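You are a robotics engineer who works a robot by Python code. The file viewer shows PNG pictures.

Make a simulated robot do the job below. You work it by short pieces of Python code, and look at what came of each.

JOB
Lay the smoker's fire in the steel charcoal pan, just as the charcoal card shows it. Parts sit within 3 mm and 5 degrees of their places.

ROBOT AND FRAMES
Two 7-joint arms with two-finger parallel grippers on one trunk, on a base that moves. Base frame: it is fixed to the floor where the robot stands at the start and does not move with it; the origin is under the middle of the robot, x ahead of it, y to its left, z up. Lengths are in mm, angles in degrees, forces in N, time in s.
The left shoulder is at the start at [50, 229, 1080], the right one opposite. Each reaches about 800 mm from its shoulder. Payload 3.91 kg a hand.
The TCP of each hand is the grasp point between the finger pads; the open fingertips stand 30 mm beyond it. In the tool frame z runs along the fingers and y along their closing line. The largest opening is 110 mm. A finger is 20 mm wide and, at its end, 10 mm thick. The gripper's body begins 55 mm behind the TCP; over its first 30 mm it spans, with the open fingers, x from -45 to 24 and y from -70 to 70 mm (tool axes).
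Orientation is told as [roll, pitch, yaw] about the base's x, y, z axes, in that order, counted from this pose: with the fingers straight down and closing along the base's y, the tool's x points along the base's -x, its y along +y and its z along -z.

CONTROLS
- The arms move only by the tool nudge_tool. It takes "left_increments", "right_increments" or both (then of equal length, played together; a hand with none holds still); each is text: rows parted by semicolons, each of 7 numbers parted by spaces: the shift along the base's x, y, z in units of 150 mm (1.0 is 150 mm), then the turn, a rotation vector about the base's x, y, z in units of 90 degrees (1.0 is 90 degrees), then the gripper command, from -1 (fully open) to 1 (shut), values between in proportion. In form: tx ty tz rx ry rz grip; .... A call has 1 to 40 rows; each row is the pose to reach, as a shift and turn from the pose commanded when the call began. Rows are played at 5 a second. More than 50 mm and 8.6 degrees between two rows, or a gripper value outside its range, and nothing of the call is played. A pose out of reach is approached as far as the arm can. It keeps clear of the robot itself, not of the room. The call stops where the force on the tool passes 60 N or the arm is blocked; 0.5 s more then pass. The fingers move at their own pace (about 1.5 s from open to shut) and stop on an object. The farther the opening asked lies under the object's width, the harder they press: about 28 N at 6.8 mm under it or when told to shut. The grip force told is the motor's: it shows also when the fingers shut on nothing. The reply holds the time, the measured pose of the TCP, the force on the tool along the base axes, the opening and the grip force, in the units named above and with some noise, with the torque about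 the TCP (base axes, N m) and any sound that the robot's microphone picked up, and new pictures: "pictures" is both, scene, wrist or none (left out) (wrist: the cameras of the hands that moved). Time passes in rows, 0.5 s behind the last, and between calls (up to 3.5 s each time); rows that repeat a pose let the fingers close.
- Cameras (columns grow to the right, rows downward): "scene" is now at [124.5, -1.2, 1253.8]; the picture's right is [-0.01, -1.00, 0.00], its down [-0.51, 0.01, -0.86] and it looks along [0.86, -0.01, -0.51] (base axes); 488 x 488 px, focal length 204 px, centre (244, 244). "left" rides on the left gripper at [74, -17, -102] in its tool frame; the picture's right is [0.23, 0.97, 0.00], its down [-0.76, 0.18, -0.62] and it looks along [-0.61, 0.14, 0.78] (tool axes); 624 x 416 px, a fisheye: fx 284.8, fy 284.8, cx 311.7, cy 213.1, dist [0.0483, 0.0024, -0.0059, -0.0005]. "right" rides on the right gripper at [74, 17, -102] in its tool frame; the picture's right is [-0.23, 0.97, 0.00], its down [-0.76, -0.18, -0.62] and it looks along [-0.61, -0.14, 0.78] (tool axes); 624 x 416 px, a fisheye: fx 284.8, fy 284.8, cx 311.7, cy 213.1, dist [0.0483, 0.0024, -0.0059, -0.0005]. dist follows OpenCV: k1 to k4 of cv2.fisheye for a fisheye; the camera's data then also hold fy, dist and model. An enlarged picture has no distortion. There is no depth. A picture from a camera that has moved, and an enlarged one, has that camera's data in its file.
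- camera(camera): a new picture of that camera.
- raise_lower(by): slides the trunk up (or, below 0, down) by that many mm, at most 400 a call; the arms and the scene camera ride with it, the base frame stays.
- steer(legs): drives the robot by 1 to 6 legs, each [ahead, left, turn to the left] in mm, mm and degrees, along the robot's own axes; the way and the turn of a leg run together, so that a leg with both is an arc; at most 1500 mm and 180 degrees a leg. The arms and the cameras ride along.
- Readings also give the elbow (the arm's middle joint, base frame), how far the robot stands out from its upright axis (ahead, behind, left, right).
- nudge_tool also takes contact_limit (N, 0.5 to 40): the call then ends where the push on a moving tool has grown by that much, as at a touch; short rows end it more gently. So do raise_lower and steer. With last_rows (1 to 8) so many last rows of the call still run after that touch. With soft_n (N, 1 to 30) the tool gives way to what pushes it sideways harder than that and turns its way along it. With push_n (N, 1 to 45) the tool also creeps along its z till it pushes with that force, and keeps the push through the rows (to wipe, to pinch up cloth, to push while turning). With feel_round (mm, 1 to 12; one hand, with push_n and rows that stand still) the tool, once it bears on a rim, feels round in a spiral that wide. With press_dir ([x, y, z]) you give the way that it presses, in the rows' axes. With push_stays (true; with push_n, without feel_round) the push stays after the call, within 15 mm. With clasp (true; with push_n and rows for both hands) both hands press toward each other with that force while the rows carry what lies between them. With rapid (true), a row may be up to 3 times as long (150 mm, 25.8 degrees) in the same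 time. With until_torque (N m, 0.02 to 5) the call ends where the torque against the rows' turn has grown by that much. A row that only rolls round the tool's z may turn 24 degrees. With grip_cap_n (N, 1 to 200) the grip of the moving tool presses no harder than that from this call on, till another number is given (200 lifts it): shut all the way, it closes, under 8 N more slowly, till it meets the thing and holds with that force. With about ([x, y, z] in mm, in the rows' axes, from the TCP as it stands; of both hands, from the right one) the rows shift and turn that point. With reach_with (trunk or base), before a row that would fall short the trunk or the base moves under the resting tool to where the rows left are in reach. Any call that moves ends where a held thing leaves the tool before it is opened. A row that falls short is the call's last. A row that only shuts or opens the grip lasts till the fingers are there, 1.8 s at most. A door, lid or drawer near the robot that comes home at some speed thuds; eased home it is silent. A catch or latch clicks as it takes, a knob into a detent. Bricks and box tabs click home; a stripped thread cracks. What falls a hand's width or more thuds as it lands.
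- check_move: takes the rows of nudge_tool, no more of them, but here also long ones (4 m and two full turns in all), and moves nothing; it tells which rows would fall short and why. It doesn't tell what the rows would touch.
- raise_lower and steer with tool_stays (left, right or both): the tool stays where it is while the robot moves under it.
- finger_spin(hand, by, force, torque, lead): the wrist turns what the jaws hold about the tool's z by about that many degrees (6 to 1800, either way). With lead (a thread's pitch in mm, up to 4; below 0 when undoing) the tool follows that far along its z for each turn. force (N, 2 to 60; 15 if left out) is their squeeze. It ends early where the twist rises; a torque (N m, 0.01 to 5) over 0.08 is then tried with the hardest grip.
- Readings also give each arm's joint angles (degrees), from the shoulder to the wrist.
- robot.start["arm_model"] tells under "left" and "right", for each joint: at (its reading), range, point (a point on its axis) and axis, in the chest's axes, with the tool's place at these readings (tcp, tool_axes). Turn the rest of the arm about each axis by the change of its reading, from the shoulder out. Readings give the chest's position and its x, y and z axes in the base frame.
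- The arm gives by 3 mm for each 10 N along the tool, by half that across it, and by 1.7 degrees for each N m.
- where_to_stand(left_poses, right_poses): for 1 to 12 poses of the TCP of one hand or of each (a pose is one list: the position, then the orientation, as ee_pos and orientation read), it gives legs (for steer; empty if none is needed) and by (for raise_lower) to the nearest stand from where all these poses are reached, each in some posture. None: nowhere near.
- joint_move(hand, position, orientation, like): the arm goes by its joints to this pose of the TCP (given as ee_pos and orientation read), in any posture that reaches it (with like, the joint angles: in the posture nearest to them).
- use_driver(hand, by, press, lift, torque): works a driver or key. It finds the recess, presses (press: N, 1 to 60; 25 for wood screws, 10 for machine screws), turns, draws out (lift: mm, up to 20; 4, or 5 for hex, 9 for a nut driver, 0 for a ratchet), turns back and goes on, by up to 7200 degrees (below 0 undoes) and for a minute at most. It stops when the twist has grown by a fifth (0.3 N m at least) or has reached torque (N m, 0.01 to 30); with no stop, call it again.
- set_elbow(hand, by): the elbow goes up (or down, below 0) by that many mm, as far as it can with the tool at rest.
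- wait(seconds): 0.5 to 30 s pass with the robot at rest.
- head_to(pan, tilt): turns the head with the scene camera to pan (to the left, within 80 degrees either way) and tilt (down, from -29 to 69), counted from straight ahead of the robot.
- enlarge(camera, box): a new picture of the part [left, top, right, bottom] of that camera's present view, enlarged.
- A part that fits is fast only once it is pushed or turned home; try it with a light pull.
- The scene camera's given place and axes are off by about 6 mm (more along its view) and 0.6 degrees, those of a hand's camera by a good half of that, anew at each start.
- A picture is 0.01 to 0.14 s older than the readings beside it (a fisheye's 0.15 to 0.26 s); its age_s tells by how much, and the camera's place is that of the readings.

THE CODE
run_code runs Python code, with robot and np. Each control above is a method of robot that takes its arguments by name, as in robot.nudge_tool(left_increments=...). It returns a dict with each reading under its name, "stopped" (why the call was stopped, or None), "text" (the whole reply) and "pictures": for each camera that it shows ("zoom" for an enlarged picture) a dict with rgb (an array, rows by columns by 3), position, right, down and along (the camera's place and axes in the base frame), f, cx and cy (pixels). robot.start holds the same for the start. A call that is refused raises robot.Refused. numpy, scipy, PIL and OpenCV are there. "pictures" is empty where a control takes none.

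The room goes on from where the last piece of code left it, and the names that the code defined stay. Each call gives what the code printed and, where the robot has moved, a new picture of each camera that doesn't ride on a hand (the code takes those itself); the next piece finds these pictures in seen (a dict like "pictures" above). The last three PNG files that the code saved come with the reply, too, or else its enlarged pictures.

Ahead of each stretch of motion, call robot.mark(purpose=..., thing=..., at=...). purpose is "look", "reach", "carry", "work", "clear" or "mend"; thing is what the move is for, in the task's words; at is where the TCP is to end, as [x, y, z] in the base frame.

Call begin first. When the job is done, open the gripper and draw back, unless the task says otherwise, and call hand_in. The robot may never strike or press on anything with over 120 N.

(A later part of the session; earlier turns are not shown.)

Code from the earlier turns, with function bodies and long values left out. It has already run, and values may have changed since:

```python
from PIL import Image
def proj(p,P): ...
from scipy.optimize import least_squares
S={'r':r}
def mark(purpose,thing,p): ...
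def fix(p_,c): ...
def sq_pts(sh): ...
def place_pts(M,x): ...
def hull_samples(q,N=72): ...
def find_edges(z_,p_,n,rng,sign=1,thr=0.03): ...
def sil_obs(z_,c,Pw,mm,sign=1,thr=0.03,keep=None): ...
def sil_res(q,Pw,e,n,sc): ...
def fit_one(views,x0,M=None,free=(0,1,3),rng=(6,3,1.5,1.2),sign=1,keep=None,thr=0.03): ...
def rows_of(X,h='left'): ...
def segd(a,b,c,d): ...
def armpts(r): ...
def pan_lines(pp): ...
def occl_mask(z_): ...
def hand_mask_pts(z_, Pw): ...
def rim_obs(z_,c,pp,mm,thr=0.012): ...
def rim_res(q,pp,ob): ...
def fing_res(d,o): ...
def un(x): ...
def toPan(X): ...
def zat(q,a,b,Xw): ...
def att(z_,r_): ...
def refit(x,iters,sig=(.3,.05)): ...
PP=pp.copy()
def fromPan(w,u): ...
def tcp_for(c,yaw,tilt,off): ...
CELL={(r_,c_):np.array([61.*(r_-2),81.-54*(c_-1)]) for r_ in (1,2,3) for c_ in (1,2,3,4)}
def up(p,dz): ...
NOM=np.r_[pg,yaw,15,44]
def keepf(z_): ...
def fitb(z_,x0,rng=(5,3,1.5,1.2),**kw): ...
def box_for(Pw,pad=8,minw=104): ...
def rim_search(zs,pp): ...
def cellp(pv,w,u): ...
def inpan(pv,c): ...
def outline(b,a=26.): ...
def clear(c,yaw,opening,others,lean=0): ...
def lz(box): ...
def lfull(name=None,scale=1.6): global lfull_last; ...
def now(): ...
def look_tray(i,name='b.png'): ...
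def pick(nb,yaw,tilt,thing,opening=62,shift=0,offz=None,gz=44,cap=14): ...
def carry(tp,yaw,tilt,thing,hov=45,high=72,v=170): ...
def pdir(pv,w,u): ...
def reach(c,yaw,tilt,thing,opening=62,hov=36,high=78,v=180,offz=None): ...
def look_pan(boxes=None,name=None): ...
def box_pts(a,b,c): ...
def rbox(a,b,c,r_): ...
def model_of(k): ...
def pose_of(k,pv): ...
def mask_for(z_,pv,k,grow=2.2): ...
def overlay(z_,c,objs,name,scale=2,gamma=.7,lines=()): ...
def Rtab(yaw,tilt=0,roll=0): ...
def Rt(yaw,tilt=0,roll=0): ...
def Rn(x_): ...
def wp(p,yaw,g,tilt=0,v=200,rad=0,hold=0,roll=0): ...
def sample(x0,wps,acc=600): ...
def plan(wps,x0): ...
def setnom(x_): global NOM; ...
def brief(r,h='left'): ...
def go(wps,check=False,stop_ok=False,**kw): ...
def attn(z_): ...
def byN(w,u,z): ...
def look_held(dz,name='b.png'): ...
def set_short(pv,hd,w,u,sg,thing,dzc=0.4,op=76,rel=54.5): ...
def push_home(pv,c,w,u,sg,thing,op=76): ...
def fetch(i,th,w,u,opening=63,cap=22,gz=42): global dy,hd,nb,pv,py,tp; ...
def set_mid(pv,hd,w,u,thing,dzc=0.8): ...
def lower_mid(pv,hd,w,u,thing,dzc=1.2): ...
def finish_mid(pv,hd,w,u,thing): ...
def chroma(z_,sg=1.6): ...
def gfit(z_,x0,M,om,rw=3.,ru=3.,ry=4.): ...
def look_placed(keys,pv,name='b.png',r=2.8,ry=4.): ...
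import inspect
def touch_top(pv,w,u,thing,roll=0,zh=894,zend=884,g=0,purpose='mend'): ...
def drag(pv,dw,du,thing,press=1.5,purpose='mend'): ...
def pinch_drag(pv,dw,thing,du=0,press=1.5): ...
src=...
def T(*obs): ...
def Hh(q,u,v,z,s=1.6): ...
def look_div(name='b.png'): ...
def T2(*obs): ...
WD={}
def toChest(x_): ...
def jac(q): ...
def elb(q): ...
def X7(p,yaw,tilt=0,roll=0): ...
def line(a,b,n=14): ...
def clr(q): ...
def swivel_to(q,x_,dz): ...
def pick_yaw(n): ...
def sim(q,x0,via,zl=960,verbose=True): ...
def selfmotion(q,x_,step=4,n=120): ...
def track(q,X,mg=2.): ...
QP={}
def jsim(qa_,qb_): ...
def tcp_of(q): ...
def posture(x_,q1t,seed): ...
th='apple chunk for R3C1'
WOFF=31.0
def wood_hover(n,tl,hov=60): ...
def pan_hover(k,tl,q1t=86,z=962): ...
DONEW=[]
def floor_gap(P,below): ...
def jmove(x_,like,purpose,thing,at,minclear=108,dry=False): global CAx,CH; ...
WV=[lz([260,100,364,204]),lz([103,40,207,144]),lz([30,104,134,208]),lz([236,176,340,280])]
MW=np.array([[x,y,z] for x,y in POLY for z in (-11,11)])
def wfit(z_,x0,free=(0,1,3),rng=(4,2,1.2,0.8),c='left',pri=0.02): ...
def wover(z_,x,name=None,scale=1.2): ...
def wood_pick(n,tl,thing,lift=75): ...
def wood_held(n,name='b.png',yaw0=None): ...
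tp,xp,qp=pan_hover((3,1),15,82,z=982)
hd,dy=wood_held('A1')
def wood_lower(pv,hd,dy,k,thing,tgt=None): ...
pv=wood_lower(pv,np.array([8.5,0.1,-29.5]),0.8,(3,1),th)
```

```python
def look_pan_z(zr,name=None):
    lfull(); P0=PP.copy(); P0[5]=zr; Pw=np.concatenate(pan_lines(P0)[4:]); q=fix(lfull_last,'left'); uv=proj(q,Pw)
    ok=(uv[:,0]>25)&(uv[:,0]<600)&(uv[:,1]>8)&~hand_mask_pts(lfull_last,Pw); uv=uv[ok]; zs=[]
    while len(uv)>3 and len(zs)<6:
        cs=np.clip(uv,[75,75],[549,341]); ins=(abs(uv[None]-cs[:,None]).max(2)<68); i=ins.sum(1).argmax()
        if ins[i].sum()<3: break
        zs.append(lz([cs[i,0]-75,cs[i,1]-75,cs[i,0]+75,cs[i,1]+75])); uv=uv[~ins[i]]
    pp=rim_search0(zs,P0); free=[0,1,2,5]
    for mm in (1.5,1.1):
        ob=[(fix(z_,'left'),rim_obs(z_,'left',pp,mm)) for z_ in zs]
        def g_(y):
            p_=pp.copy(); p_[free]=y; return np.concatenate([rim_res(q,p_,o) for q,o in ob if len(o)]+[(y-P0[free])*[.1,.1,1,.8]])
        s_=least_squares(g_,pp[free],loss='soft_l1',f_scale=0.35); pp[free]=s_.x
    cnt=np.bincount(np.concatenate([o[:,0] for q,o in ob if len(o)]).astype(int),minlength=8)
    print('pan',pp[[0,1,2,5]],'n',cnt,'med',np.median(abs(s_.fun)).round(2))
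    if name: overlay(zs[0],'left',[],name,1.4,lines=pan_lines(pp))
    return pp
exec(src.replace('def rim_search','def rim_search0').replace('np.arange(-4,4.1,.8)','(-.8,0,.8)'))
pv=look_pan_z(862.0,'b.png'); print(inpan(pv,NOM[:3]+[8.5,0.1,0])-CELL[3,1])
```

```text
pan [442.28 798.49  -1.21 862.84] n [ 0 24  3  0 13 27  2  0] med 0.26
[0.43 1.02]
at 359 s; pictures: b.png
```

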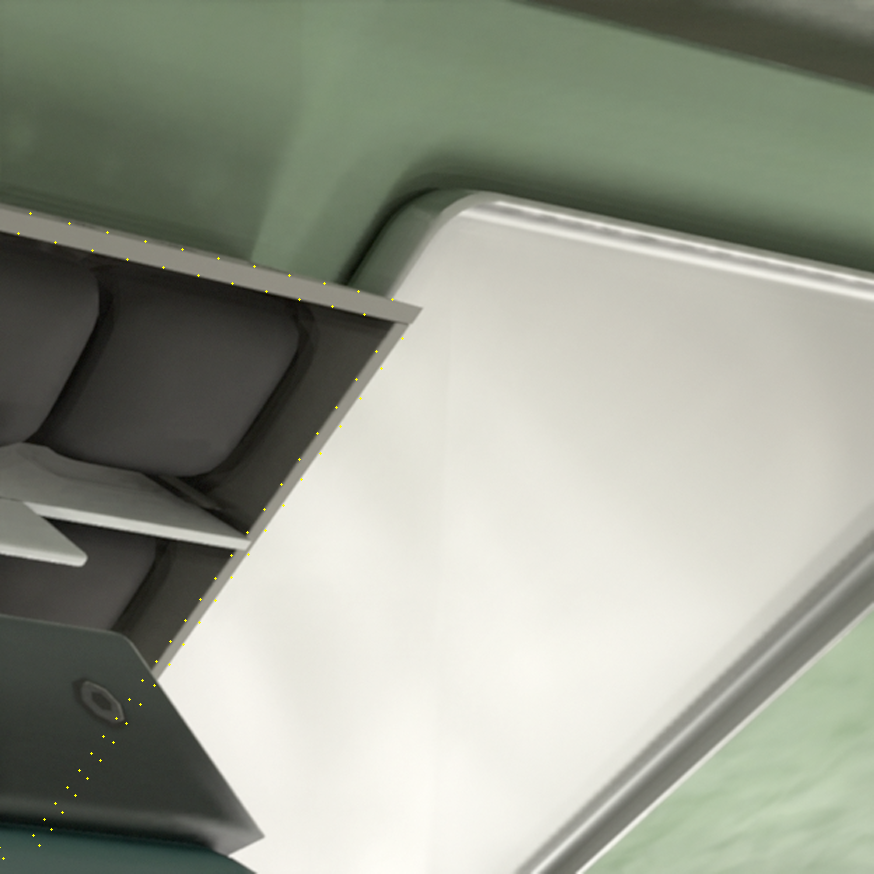

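```python
WP={}
def wood_release(thing,z=968):
    p=NOM[:3].copy(); yw=NOM[3]; tl=NOM[4]; mark('clear',thing,np.r_[p[:2],z])
    go([wp(p,yw,48,tl,hold=1),wp(up(p,16),yw,48,tl,v=40,rad=5),wp(np.r_[p[:2],z],yw,48,tl,v=110)])
def wood_check(keys,pv,name='b.png'):
    ims=[]
    for k in keys:
        x0=np.r_[cellp(pv,*WP[k][:2]),866.7+pv[5]-PP[5],WP[k][2]+pv[2]]; z_=lz(box_for(place_pts(MW,x0),12))
        try: o=wfit(z_,x0); o2=wfit(z_,o[0],free=(0,1,2,3),rng=(1.5,1),pri=0.3)
        except Exception as e: print(k,'no fit'); continue
        c=inpan(pv,o[0]); a=o2[0][3]-pv[2]; WP[k]=np.r_[c,a]; print(k,'err',(c-CELL[k]).round(1),'yaw',round((a-90+90)%180-90,1),o[1:],'z free',(inpan(pv,o2[0])-CELL[k]).round(1),round(o2[0][2]-x0[2],1)); ims.append(wover(z_,o[0],scale=0.8))
    if name and ims:
        ims+=[np.zeros_like(ims[0])]*(-len(ims)%3 if len(ims)>3 else 0); Image.fromarray(np.vstack([np.hstack(ims[i:i+3]) for i in range(0,len(ims),3)])).save(name)
def noted(n,k): DONEW.append(k); WP[k]=np.r_[CELL[k],180+WD[n][3]-pick_yaw(n)]
wood_release(th,z=978); noted('A1',(3,1))
lfull('a.png'); pv=look_pan(); wood_check([(3,1)],pv); o=look_placed([(3,2),(2,1)],pv,name=None)
th='cherry chunk for R3C3'; pg,xh,qh=wood_hover('C2',0); jmove(xh,qh,'reach',th,pg,dry=True)
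```

```text
8 rows, now [496.9 879.1 978.  178.5  15.   48.    0. ]
  t 360.9 | tcp [498.9 880.6 978.6] oerr [ 0.1 -0.1 -0.8] F [-0.8 -0.3 -1. ] grip 47.8 0.1 | elb [ 178.  902. 1285.] card 199 205 q [  74.  110. -110.   60.  -69.   49.    7.] cz 1269.0
pan [441.57 796.18  -0.51 861.09] d [-1.43 -3.32  0.14 -0.24] n [19 24  0  0 21 35 15  0] med 0.1
(3, 1) err [0.9 1.5] yaw -0.5 (91, 0.11) z free [1.4 2.1] 3.1
(3, 2) at [63.11 28.76  1.  ] err [2.11 1.76] 56 0.268
(2, 1) at [ 0.35 82.31  0.32] err [0.35 1.31] 102 0.245
C2 clear at pick [175. 138. 233. 269.]
   joint path: dev 133.0 z [978. 939. 914. 901. 898. 901. 908. 916. 924.] lean 15.0 clear [175. 147. 174. 258.] mid [380. 449. 898.]
   gap below 7 lowest 898.0 like [  98.   24. -136.   77.  -69.   51.   83.]
at 361 s; pictures: scene, a.png, b.png
```

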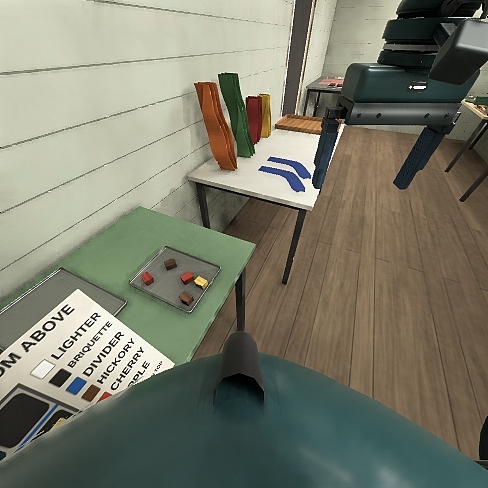

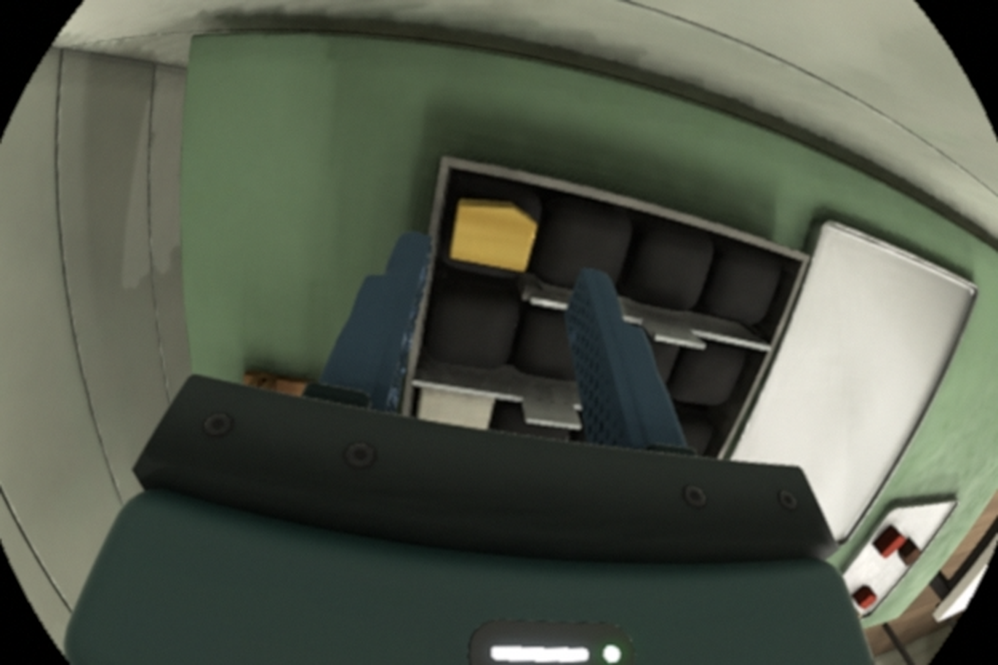

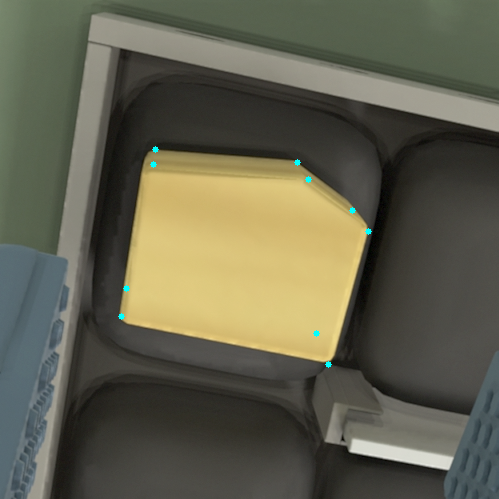

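```python
for hov in (90,110):
    pg,xh,qh=wood_hover('C2',0,hov); jmove(xh,qh,'reach',th,pg,dry=True)
```

```text
C2 clear at pick [175. 138. 233. 269.]
   joint path: dev 135.0 z [978. 940. 918. 910. 911. 919. 931. 943. 954.] lean 15.0 clear [177. 160. 183. 253.] mid [375. 441. 911.]
   gap below 11 lowest 909.0 like [ 102.   25. -136.   80.  -68.   53.   83.]
C2 clear at pick [175. 138. 233. 269.]
   joint path: dev 137.0 z [978. 941. 921. 916. 920. 932. 946. 961. 974.] lean 15.0 clear [177. 169. 190. 252.] mid [373. 436. 920.]
   gap below 13 lowest 916.0 like [ 105.   26. -136.   81.  -67.   55.   83.]
at 361 s; pictures: none, as the robot has not moved
```

```python
exec(inspect.getsource(jmove).replace('gap>14','gap>10').replace('min(P[0,2],P[-1,2])-30','min(P[0,2],P[-1,2])-46'))
pg,xh,qh=wood_hover('C2',0,80); jmove(xh,qh,'reach',th,pg,dry=True)
def wood_look(n,name='b.png'):
    lfull('a.png'); z_=lz(box_for(place_pts(MW,WD[n]),14)); o=wfit(z_,WD[n],rng=(5,3,1.5,1)); o2=wfit(z_,o[0],free=(0,1,2,3),rng=(1.5,1),pri=0.3); wover(z_,o[0],name,1.0)
    x=o[0].copy(); x[3]=o2[0][3]; print(n,x,'d',x-WD[n],o[1:]); assert np.linalg.norm((x-WD[n])[:2])<7 and o[1]>50; WD[n]=x
```

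```text
C2 clear at pick [175. 138. 233. 269.]
   joint path: dev 135.0 z [978. 940. 917. 907. 907. 913. 923. 934. 944.] lean 15.0 clear [176. 156. 181. 254.] mid [377. 443. 907.]
   gap below 11 lowest 906.0 like [ 101.   24. -136.   79.  -68.   53.   83.]
at 361 s; pictures: none, as the robot has not moved
```

```python
jmove(xh,qh,'reach',th,pg); wood_look('C2')
```

```text
joint path: dev 135.0 z [978. 940. 917. 907. 907. 913. 923. 934. 944.] lean 15.0 clear [176. 156. 181. 254.] mid [377. 443. 907.]
   gap below 11 lowest 906.0 like [ 101.   24. -136.   79.  -68.   53.   83.]
  t 364.4 | tcp [116.3 250.  944. ] oerr [ 0.   0.  -0.6] F [-0.4 -0.2 -0.2] grip 47.8 0.0 | elb [ 177.  488. 1310.] card 219 181 q [ 101.   25. -135.   80.  -70.   53.   83.] cz 1268.6
C2 [ 113.73  250.51  833.5  -116.28] d [-1.3   0.38  0.   -1.37] (95, 0.15)
at 364 s; pictures: scene, a.png, b.png
```

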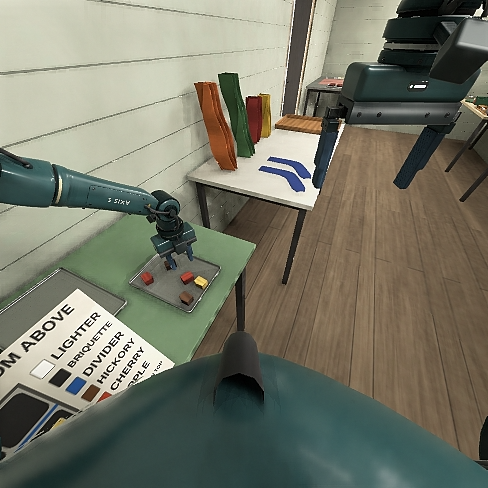

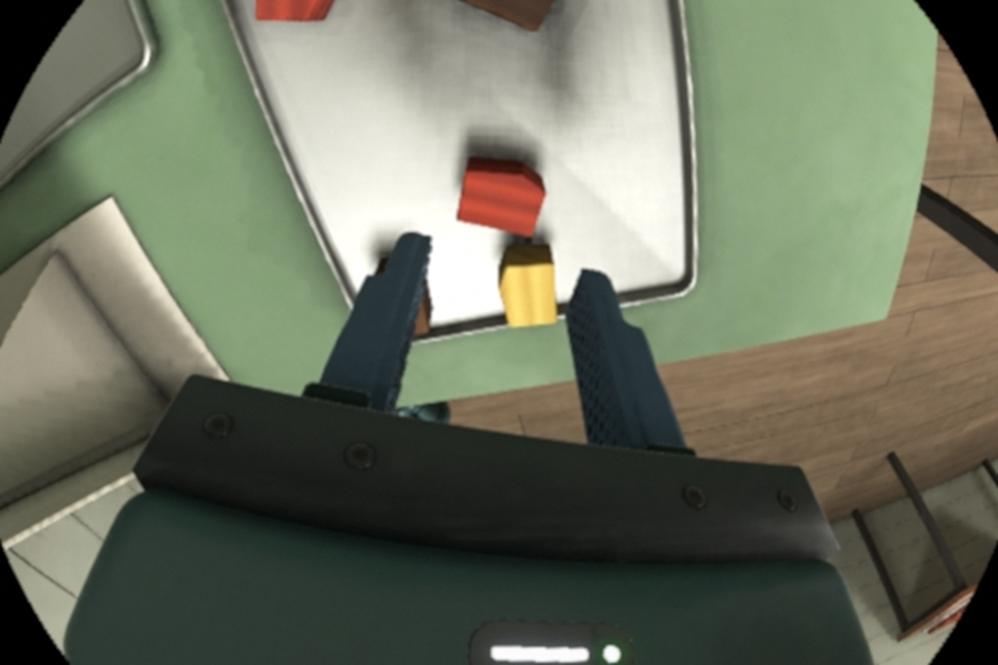

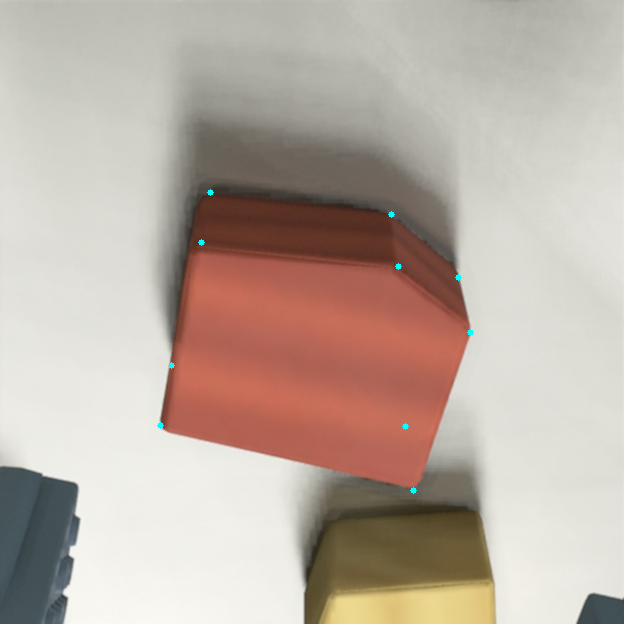

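```python
from scipy.spatial import ConvexHull
def poly_res(q,Pw,e,sc):
    H=ConvexHull(proj(q,Pw)).equations; return (e@H[:,:2].T+H[:,2]).max(1)/sc
exec(inspect.getsource(wfit).replace('sil_res(q,place_pts(MW,xx),e[ok],n[ok],sc)','poly_res(q,place_pts(MW,xx),e[ok],sc)'))
ims=[]
for z_,n in zip(WV,['A1','H1','C1','A2']):
    o=wfit(z_,WD[n]); o2=wfit(z_,o[0],free=(0,1,2,3),rng=(1.5,1)); print(n,o,'| z free',o2[0],o2[2]); ims.append(wover(z_,o[0],scale=0.8))
wood_look('C2')
```

```text
A1 (array([  89.  ,  189.65,  833.5 , -150.15]), 97, 0.16) | z free [  89.97  189.44  836.86 -149.54] 0.1
H1 (array([ 207.11,  229.44,  833.5 , -126.54]), 94, 0.17) | z free [ 206.22  228.86  835.71 -125.85] 0.09
C1 (array([236.61, 315.61, 833.5 , 159.58]), 110, 0.18) | z free [235.36 314.11 835.59 158.65] 0.03
A2 (array([ 59.87, 247.62, 833.5 ,  -5.84]), 92, 0.17) | z free [ 60.61 246.81 835.45  -5.56] 0.1
C2 [ 113.7   250.51  833.5  -114.78] d [-0.03  0.01  0.    1.5 ] (99, 0.13)
at 364 s; pictures: a.png, b.png
```

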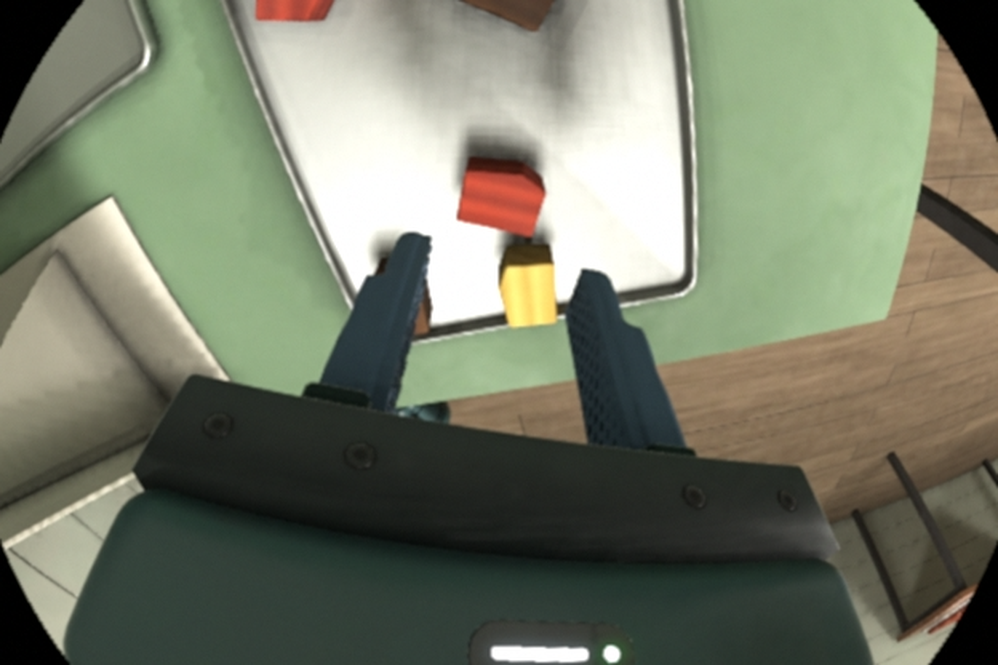

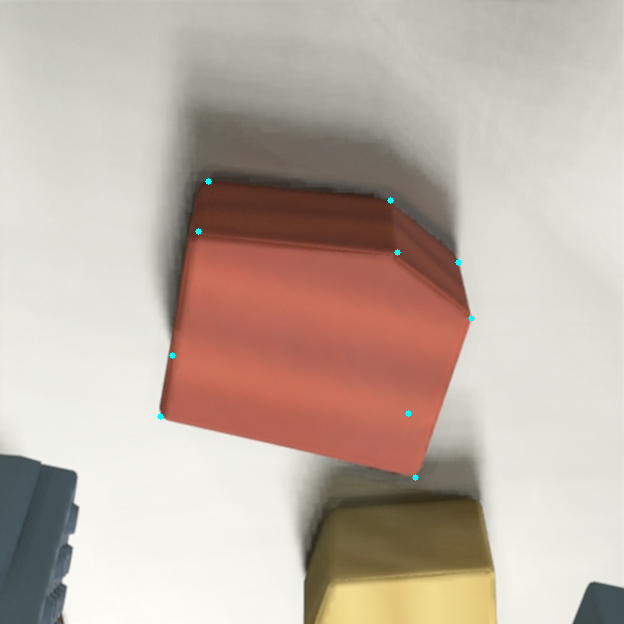

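```python
MW[:,:2]*=1.013
pg=wood_pick('C2',0,th,lift=75)
hd,dy=wood_held('C2'); print(hd,dy)
tp,xp,qp=pan_hover((3,3),0,88,z=965); jmove(xp,qp,'carry',th,tp,dry=True)
```

```text
20 rows, now [113.7 250.5 864.5 155.2   0.   29.    0. ]
  t 369.2 | tcp [114.7 251.4 865.5] oerr [ 0.   0.  -0.4] F [ 0.  -0.3  0. ] grip 37.2 14.0 | elb [ 173.  484. 1233.] card 155 120 q [  85.   25. -125.   71.  -81.   53.   84.] cz 1268.8
5 rows, now [113.7 250.5 939.5 155.2   0.   29.    0. ]
  t 370.7 | tcp [114.6 250.  938.9] oerr [ 0.   0.  -0.4] F [-0.2 -0.4 -1.8] grip 37.2 13.7 | elb [ 192.  499. 1276.] card 193 161 q [  94.   29. -124.   79.  -80.   60.   86.] cz 1268.8
held off [-0.5   0.23  0.   -0.02] (107, 0.16) | z free [-0.1   0.17  0.71 -0.14] (109, 0.13)
[ -0.3    0.2  -30.65] -0.08182585306758483
   hover [  88.   92. -119.   47.  -68.   68.   14.] put [  71.   81. -130.   36.  -38.   57.    4.] [166. 190. 309. 408.]
   joint path: dev 117.0 z [938. 939. 940. 941. 942. 945. 949. 956. 965.] lean 1.0 clear [180. 156. 210. 256.] mid [391. 423. 942.]
   gap below 28 lowest 938.0 like [  88.   93. -119.   47.  -68.   68.   14.]
at 371 s; pictures: scene, b.png
```

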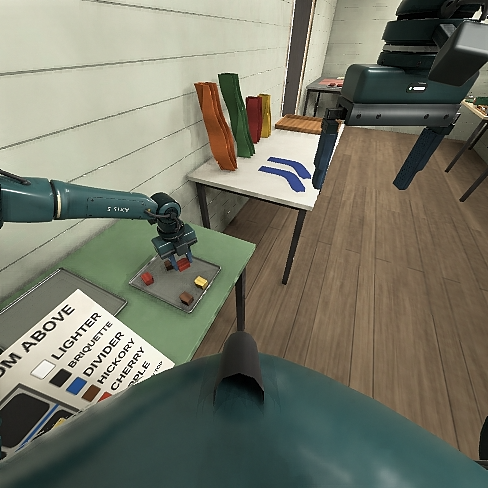

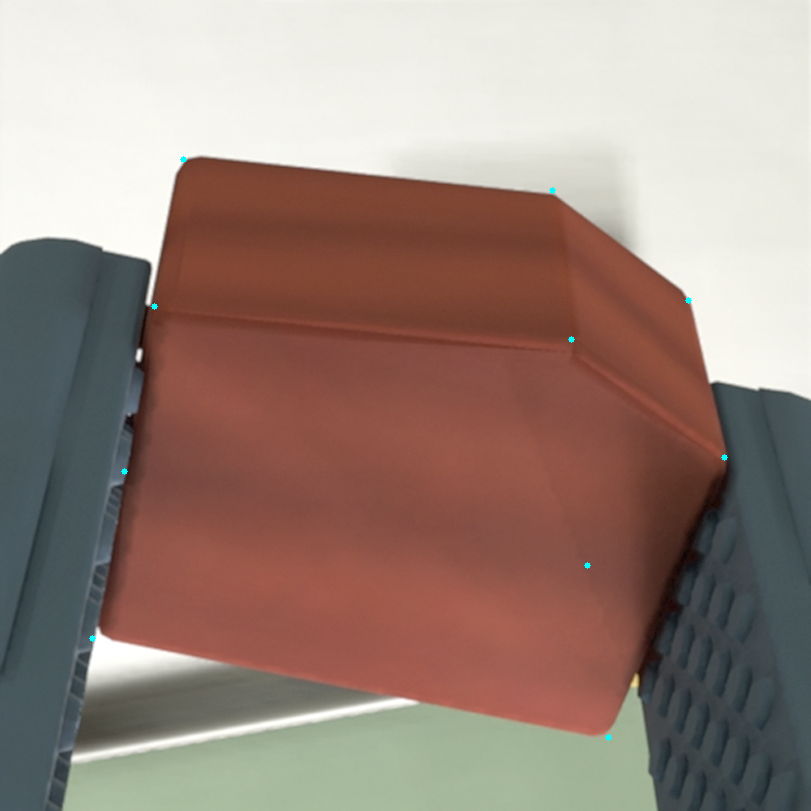

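```python
def wood_bring(n,k,thing,tl=0,q1t=88,z=960):
    tp,xp,qp=pan_hover(k,tl,q1t,z=z); jmove(xp,qp,'carry',thing,tp)
    go([wp(up(tp,24),NOM[3],29,tl,v=70)])
    lfull('a.png'); p_=look_pan(); hd,dy=wood_held(n); print(hd,dy,'err',inpan(p_,NOM[:3]+hd)-CELL[k]); return p_,hd,dy
pv,hd,dy=wood_bring('C2',(3,3),th)
```

```text
hover [  88.   92. -120.   46.  -66.   67.   14.] put [  71.   82. -131.   36.  -38.   57.    4.] [166. 191. 309. 408.]
   joint path: dev 116.0 z [938. 938. 938. 938. 939. 941. 945. 951. 960.] lean 1.0 clear [179. 156. 208. 256.] mid [391. 424. 939.]
   gap below 24 lowest 938.0 like [  88.   92. -120.   46.  -66.   67.   14.]
  t 373.4 | tcp [503.9 771.7 961.8] oerr [ 0.   0.2 -0.8] F [-0.3 -0.5  0.5] grip 37.2 14.3 | elb [ 229.  820. 1260.] card 180 202 q [  82.   92. -116.   46.  -66.   67.   12.] cz 1268.8
4 rows, now [503.7 771.8 921.7 179.4   0.   29.    0. ]
  t 374.5 | tcp [504.9 771.  922.1] oerr [ 0.   0.2 -0.8] F [0.4 0.7 0.3] grip 37.2 13.7 | elb [ 240.  796. 1250.] card 175 200 q [  74.   86. -122.   41.  -51.   60.    7.] cz 1268.8
pan [441.39 798.27  -0.4  860.78] d [-1.61 -1.23  0.25 -0.54] n [16 27 23  0 16 37 25  0] med 0.1
held off [-0.48 -0.04  0.    0.1 ] (106, 0.21) | z free [ 0.09  0.12  1.06 -0.25] (106, 0.13)
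[ -0.2    0.04 -30.47] -0.07716080887922772 err [1.28 1.01]
at 375 s; pictures: scene, a.png, b.png
```

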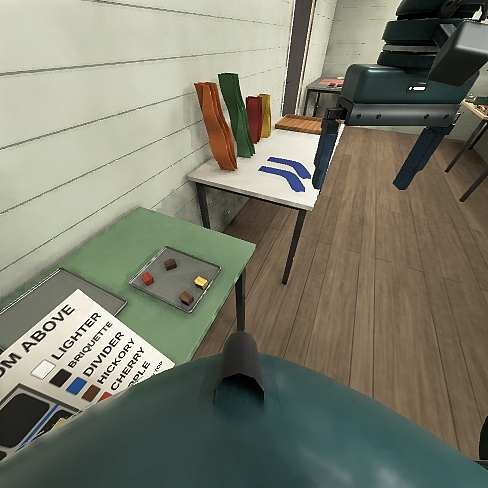

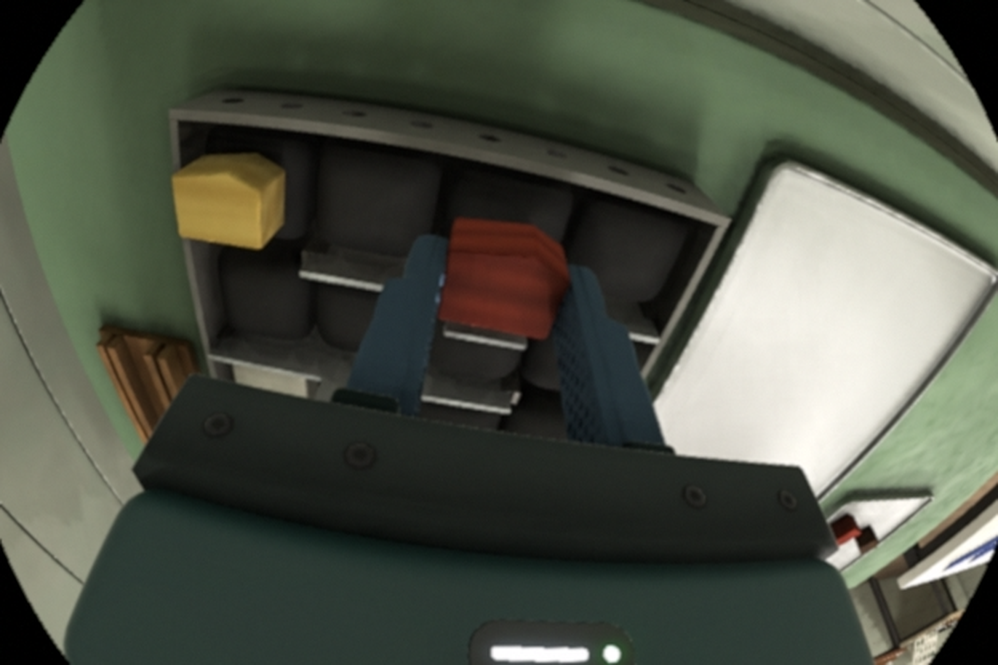

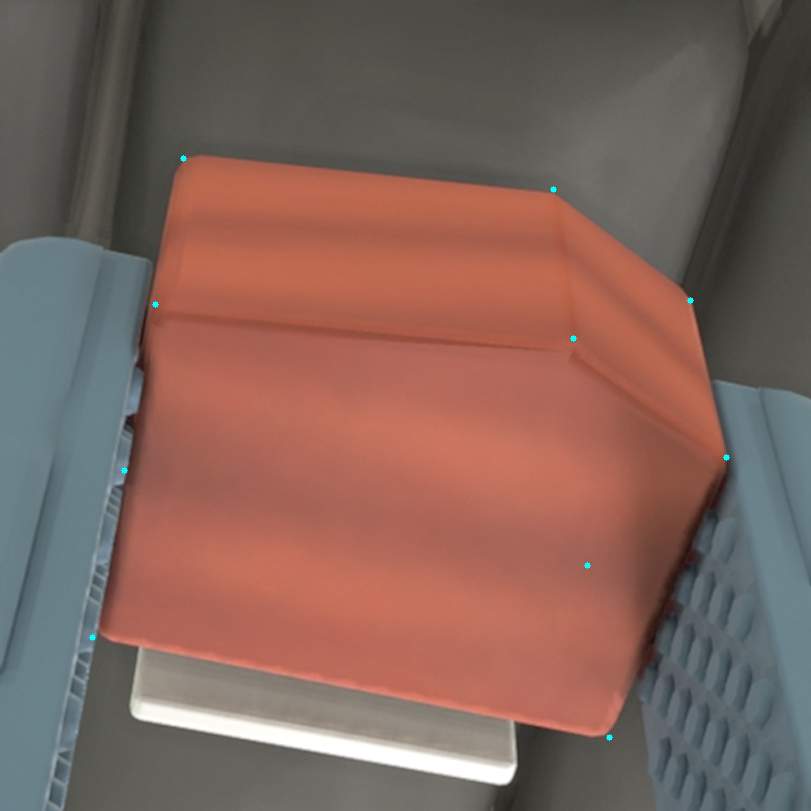

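```python
wood_check([(3,1)],pv,'c.png')
pv=wood_lower(pv,hd,dy,(3,3),th,tgt=np.array(CELL[3,3])+[-0.3,-0.3])
```

```text
(3, 1) err [0.3 2.3] yaw 0.1 (109, 0.17) z free [1.2 1. ] 1.7
11 rows, now [502.1 770.5 897.  179.7   0.   29.    0. ]
  t 377.1 | tcp [502.6 769.  897. ] oerr [ 0.   0.3 -0.5] F [-0.   0.1  0.8] grip 37.2 13.7 | elb [ 240.  779. 1238.] card 166 189 q [  67.   82. -123.   37.  -42.   58.    4.] cz 1268.8
   {'stopped in row 10 (left hand)': "the force on the tool changed by as much as was asked; the commanded pose now lies on the row's line, as far along as the tool got"}
pan [441.23 799.39  -0.56 860.55] d [-1.77 -0.11  0.09 -0.78] n [11 27 12  0 10 33 10  0] med 0.09
chunk [-0.05 -1.24] centre z 867.3
at 377 s; pictures: scene, c.png
```

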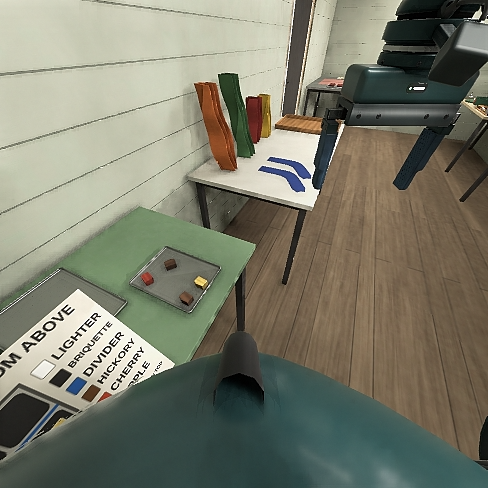

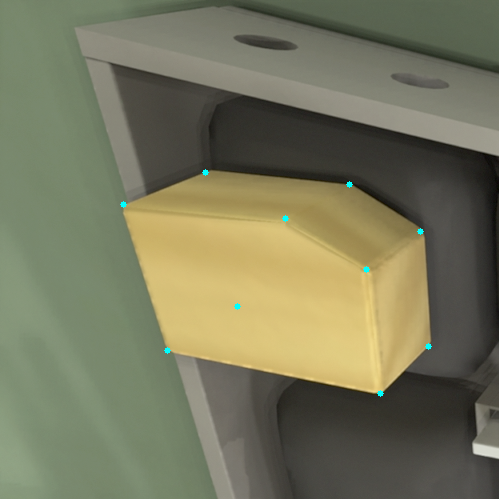

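```python
wood_release(th,z=972); noted('C2',(3,3))
lfull('a.png'); pv=look_pan(); wood_check([(3,1),(3,3)],pv)
for n in ('H2','H1','A2','C1'):
  for tl in (0,-10,-18):
    yw=pick_yaw(n); x_=X7(tcp_for(WD[n][:3],yw,tl,[0,0,WOFF]),yw,tl); qq=track(QP[n][1],[x_]*3)[-1]
    for i in range(40):
        nn=np.linalg.svd(jac(qq)[2])[2][-1]; qq=track(qq+nn/nn[2]*np.clip(-124-qq[2],-3,3),[x_])[-1]
        if abs(qq[2]+124)<.3: break
    print(n,tl,qq.round(),np.round(clr(qq)))
```

```text
8 rows, now [502.1 770.5 972.  179.7   0.   48.    0. ]
  t 379.4 | tcp [503.  770.5 974. ] oerr [ 0.   0.2 -0.5] F [0.3 0.  0. ] grip 48.1 0.0 | elb [ 224.  831. 1264.] card 184 204 q [  82.   94. -110.   49.  -70.   69.   15.] cz 1268.8
pan [440.94 796.96  -0.71 859.35] d [-2.06 -2.54 -0.06 -1.97] n [19 25 34 13 17 26 26 14] med 0.13
(3, 1) err [0.7 1.7] yaw -0.1 (110, 0.14) z free [1.  1.3] 0.9
(3, 3) err [-0.1 -0.9] yaw -0.4 (110, 0.1) z free [ 0.3 -0.8] 1.1
H2 0 [  85.   33. -124.   92.  -97.   54.   31.] [160.  91. 166. 242.]
H2 -10 [  85.   26. -124.   82.  -85.   62.   23.] [154. 110. 178. 264.]
H2 -18 [  83.   21. -124.   73.  -78.   70.   18.] [143. 118. 182. 279.]
H1 0 [  81.   23. -124.   47.  -69.   57.   49.] [133. 117. 258. 325.]
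H1 -10 [  74.   12. -124.   17.  -52.   73.   29.] [ 99.  96. 261. 335.]
H1 -18 [  70.    8. -124.    4.  -47.   82.   23.] [ 94.  92. 249. 326.]
A2 0 [  84.   21. -124.   75.  -85.   54.   23.] [150. 125. 234. 310.]
A2 -10 [  83.   14. -124.   62.  -76.   65.   14.] [143. 135. 242. 332.]
A2 -18 [  80.    7. -124.   49.  -71.   75.    7.] [139. 138. 246. 347.]
C1 0 [  84.   41. -124.   69.  -80.   53.  -19.] [161. 120. 176. 278.]
C1 -10 [  83.   34. -124.   61.  -79.   63.  -19.] [151. 118. 181. 294.]
C1 -18 [  80.   27. -124.   52.  -79.   72.  -20.] [136. 111. 184. 301.]
at 379 s; pictures: scene, a.png, b.png
```

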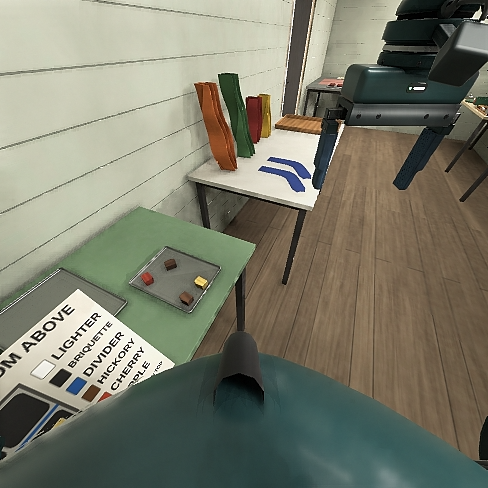

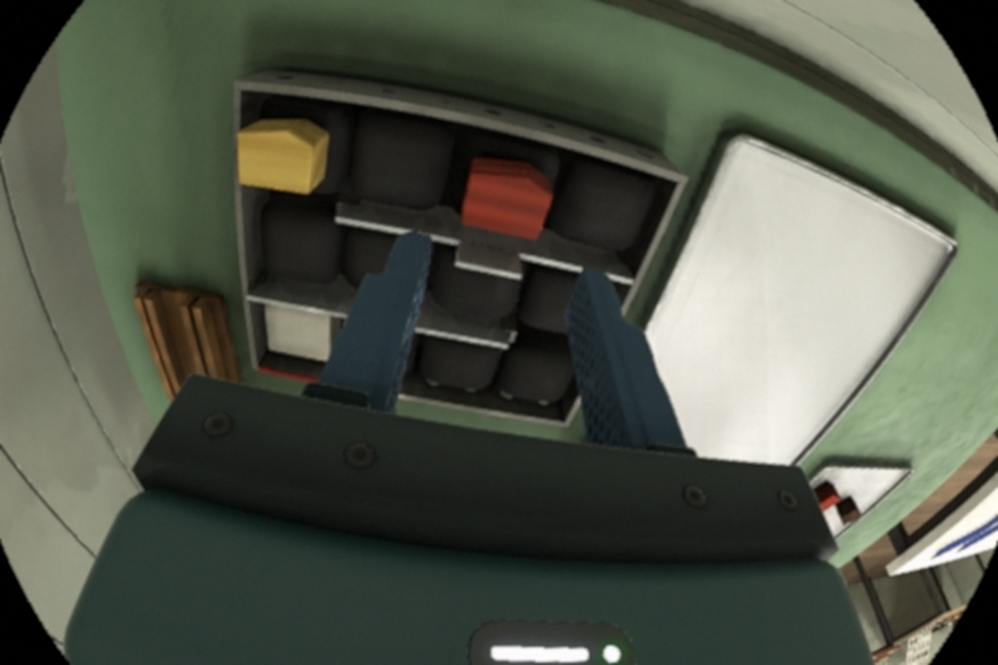

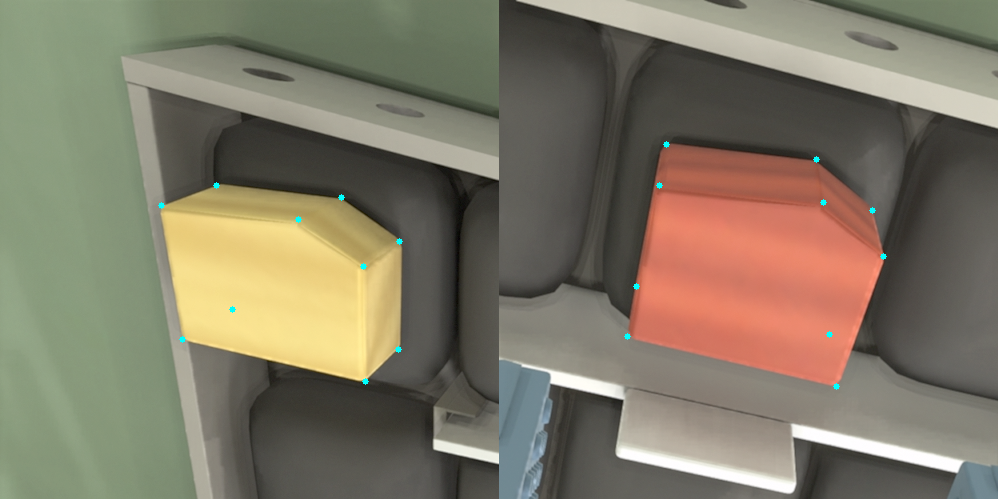

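```python
th='hickory chunk for R2C2'; pg,xh,qh=wood_hover('H1',0,60); jmove(xh,qh,'reach',th,pg); wood_look('H1')
```

```text
H1 clear at pick [148. 131. 258. 325.]
   joint path: dev 86.0 z [973. 954. 940. 931. 925. 923. 922. 923. 924.] lean 4.0 clear [176. 167. 222. 318.] mid [417. 438. 925.]
   gap below 42 lowest 922.0 like [  94.   24. -138.   57.  -56.   55.   50.]
  t 382.3 | tcp [207.4 229.7 925.1] oerr [ 0.  -0.1 -0.5] F [-0.4  0.3 -0.5] grip 48.1 0.0 | elb [ 171.  481. 1274.] card 193 169 q [  93.   24. -136.   57.  -59.   56.   51.] cz 1270.4
H1 [ 206.96  228.12  833.5  -125.75] d [-0.21 -1.44  0.   -0.56] (80, 0.05)
at 382 s; pictures: scene, a.png, b.png
```

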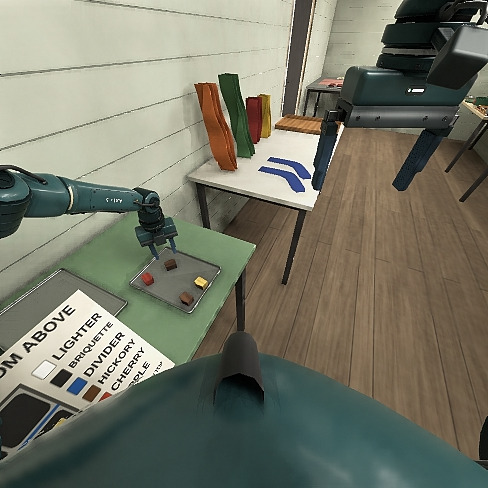

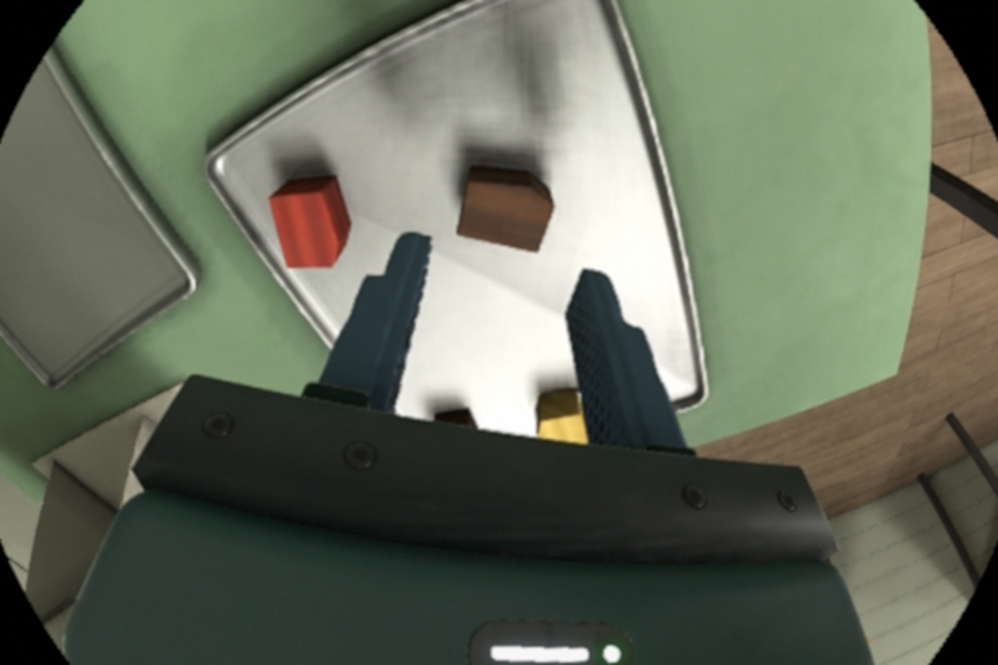

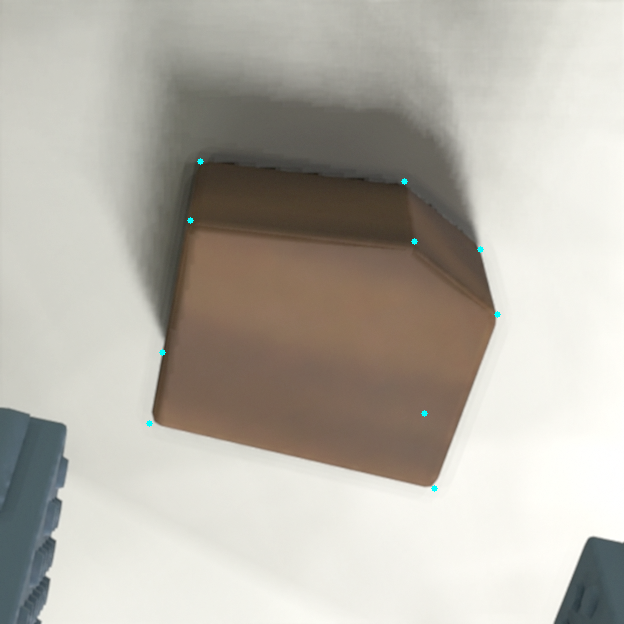

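```python
pg=wood_pick('H1',0,th,lift=72)
pv,hd,dy=wood_bring('H1',(2,2),th,z=966)
```

```text
16 rows, now [207.  228.1 864.5 144.3   0.   29.    0. ]
  t 386.4 | tcp [209.1 227.6 864.6] oerr [-0.1 -0.2 -0.4] F [0.2 0.1 0.9] grip 37.1 13.0 | elb [ 160.  479. 1211.] card 132 116 q [  80.   23. -124.   46.  -69.   57.   48.] cz 1271.0
5 rows, now [207.  228.1 936.5 144.3   0.   29.    0. ]
  t 387.9 | tcp [207.  228.5 936.3] oerr [-0.  -0.2 -0.4] F [ 0.4 -1.2 -0.6] grip 37.1 13.7 | elb [ 183.  496. 1261.] card 181 162 q [  90.   28. -124.   58.  -70.   62.   53.] cz 1271.0
   hover [  88.  111. -112.   68.  -80.   68.   20.] put [  93.  103. -133.   61.  -68.   55.   16.] [174. 178. 251. 350.]
   joint path: dev 105.0 z [936. 937. 939. 941. 944. 947. 952. 958. 966.] lean 1.0 clear [182. 163. 221. 310.] mid [423. 488. 944.]
   gap below 25 lowest 936.0 like [  88.  110. -113.   68.  -80.   68.   20.]
  t 391.1 | tcp [442.9 826.1 966.1] oerr [-0.1  0.  -0.6] F [0.5 0.7 0.8] grip 37.1 13.3 | elb [ 179.  902. 1280.] card 195 199 q [  82.  110. -110.   68.  -76.   66.   18.] cz 1271.0
4 rows, now [443.3 826.5 921.7 179.4   0.   29.    0. ]
  t 392.3 | tcp [444.1 825.3 922.4] oerr [ 0.   0.  -0.7] F [ 0.1  0.2 -0.5] grip 37.1 13.4 | elb [ 193.  883. 1266.] card 185 189 q [  83.  105. -121.   64.  -69.   58.   16.] cz 1271.0
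pan [441.92 799.4   -0.47 859.69] d [-1.08 -0.1   0.18 -1.63] n [26 14 29 10 27 14 30 10] med 0.16
held off [-1.37 -0.1   0.    0.52] (109, 0.2) | z free [-0.65  0.04  1.28  0.3 ] (110, 0.09)
[ -1.01  -0.03 -30.36] 0.40658965916361467 err [0.16 0.08]
at 392 s; pictures: scene, a.png, b.png
```

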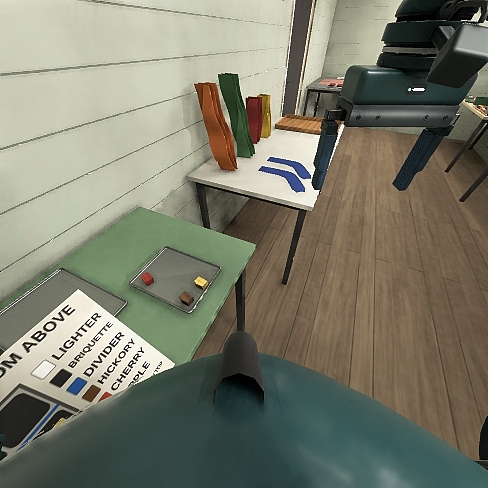

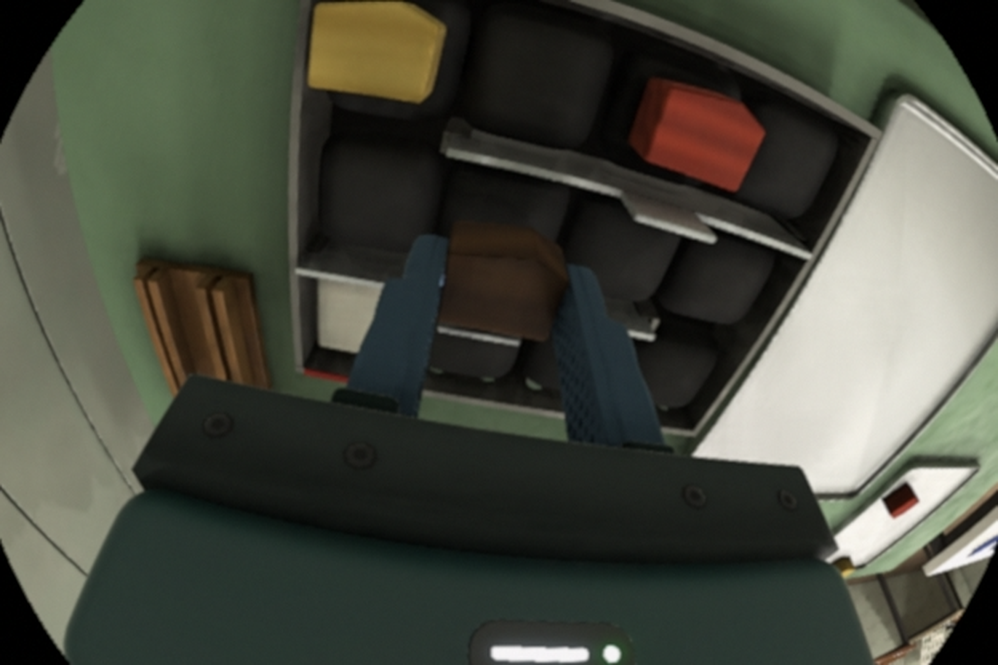

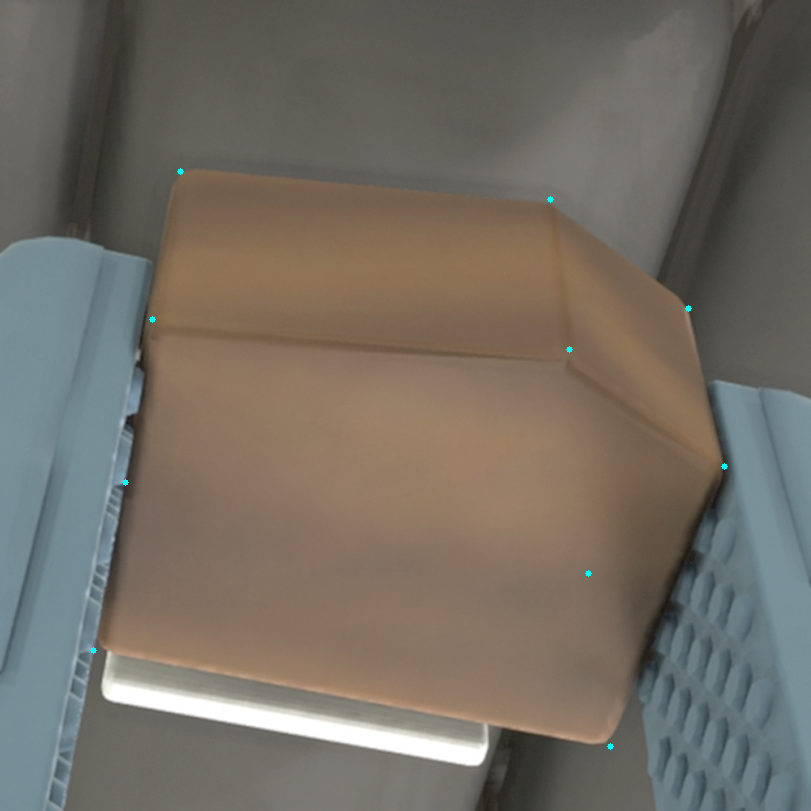

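```python
o=look_placed([(3,2),(2,1),(2,3),(2,4)],pv,name=None)
def wood_finish(n,k,pv,hd,dy,thing,z=968):
    p2=wood_lower(pv,hd,dy,k,thing); e=inpan(p2,NOM[:3]+hd)-CELL[k]
    assert np.linalg.norm(e)<1.6 and S['r']['stopped'], e
    wood_release(thing,z=z); noted(n,k)
    lfull('a.png'); p3=look_pan(); wood_check([k],p3); return p3
pv=wood_finish('H1',(2,2),pv,hd,dy,th)
```

```text
(3, 2) at [60.39 28.1   0.  ] err [-0.61  1.1 ] 119 0.298
(2, 1) at [ 1.16 80.88  0.32] err [ 1.16 -0.12] 109 0.25
(2, 3) at [ -1.64 -26.75  -0.5 ] err [-1.64  0.25] 81 0.262
(2, 4) at [  0.32 -80.4    0.  ] err [0.32 0.6 ] 93 0.251
11 rows, now [443.1 826.4 897.8 179.1   0.   29.    0. ]
  t 394.8 | tcp [445.  824.7 897.8] oerr [ 0.   0.  -0.4] F [ 0.1 -0.5  0.1] grip 37.1 13.4 | elb [ 201.  872. 1259.] card 179 185 q [  84.  102. -128.   61.  -64.   53.   13.] cz 1266.9
   {'stopped in row 10 (left hand)': "the force on the tool changed by as much as was asked; the commanded pose now lies on the row's line, as far along as the tool got"}
pan [441.57 798.57  -0.76 863.81] d [-1.43 -0.93 -0.11  2.48] n [ 0 15 27  0 21 17 28  0] med 0.19
chunk [0.2  0.83] centre z 865.0
7 rows, now [443.1 826.4 968.  179.1   0.   48.    0. ]
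  t 396.9 | tcp [443.3 825.  968.5] oerr [ 0.   0.  -0.4] F [-0.3  0.4  0.4] grip 48.1 0.1 | elb [ 181.  900. 1279.] card 194 199 q [  78.  110. -107.   69.  -75.   65.   18.] cz 1266.9
pan [442.87 799.29  -0.74 861.65] d [-0.13 -0.21 -0.09  0.32] n [33 15 34 12 34 16 34 14] med 0.13
(2, 2) err [0.2 0.1] yaw 0.1 (84, 0.14) z free [0.9 0.2] 1.8
at 397 s; pictures: scene, a.png, b.png
```

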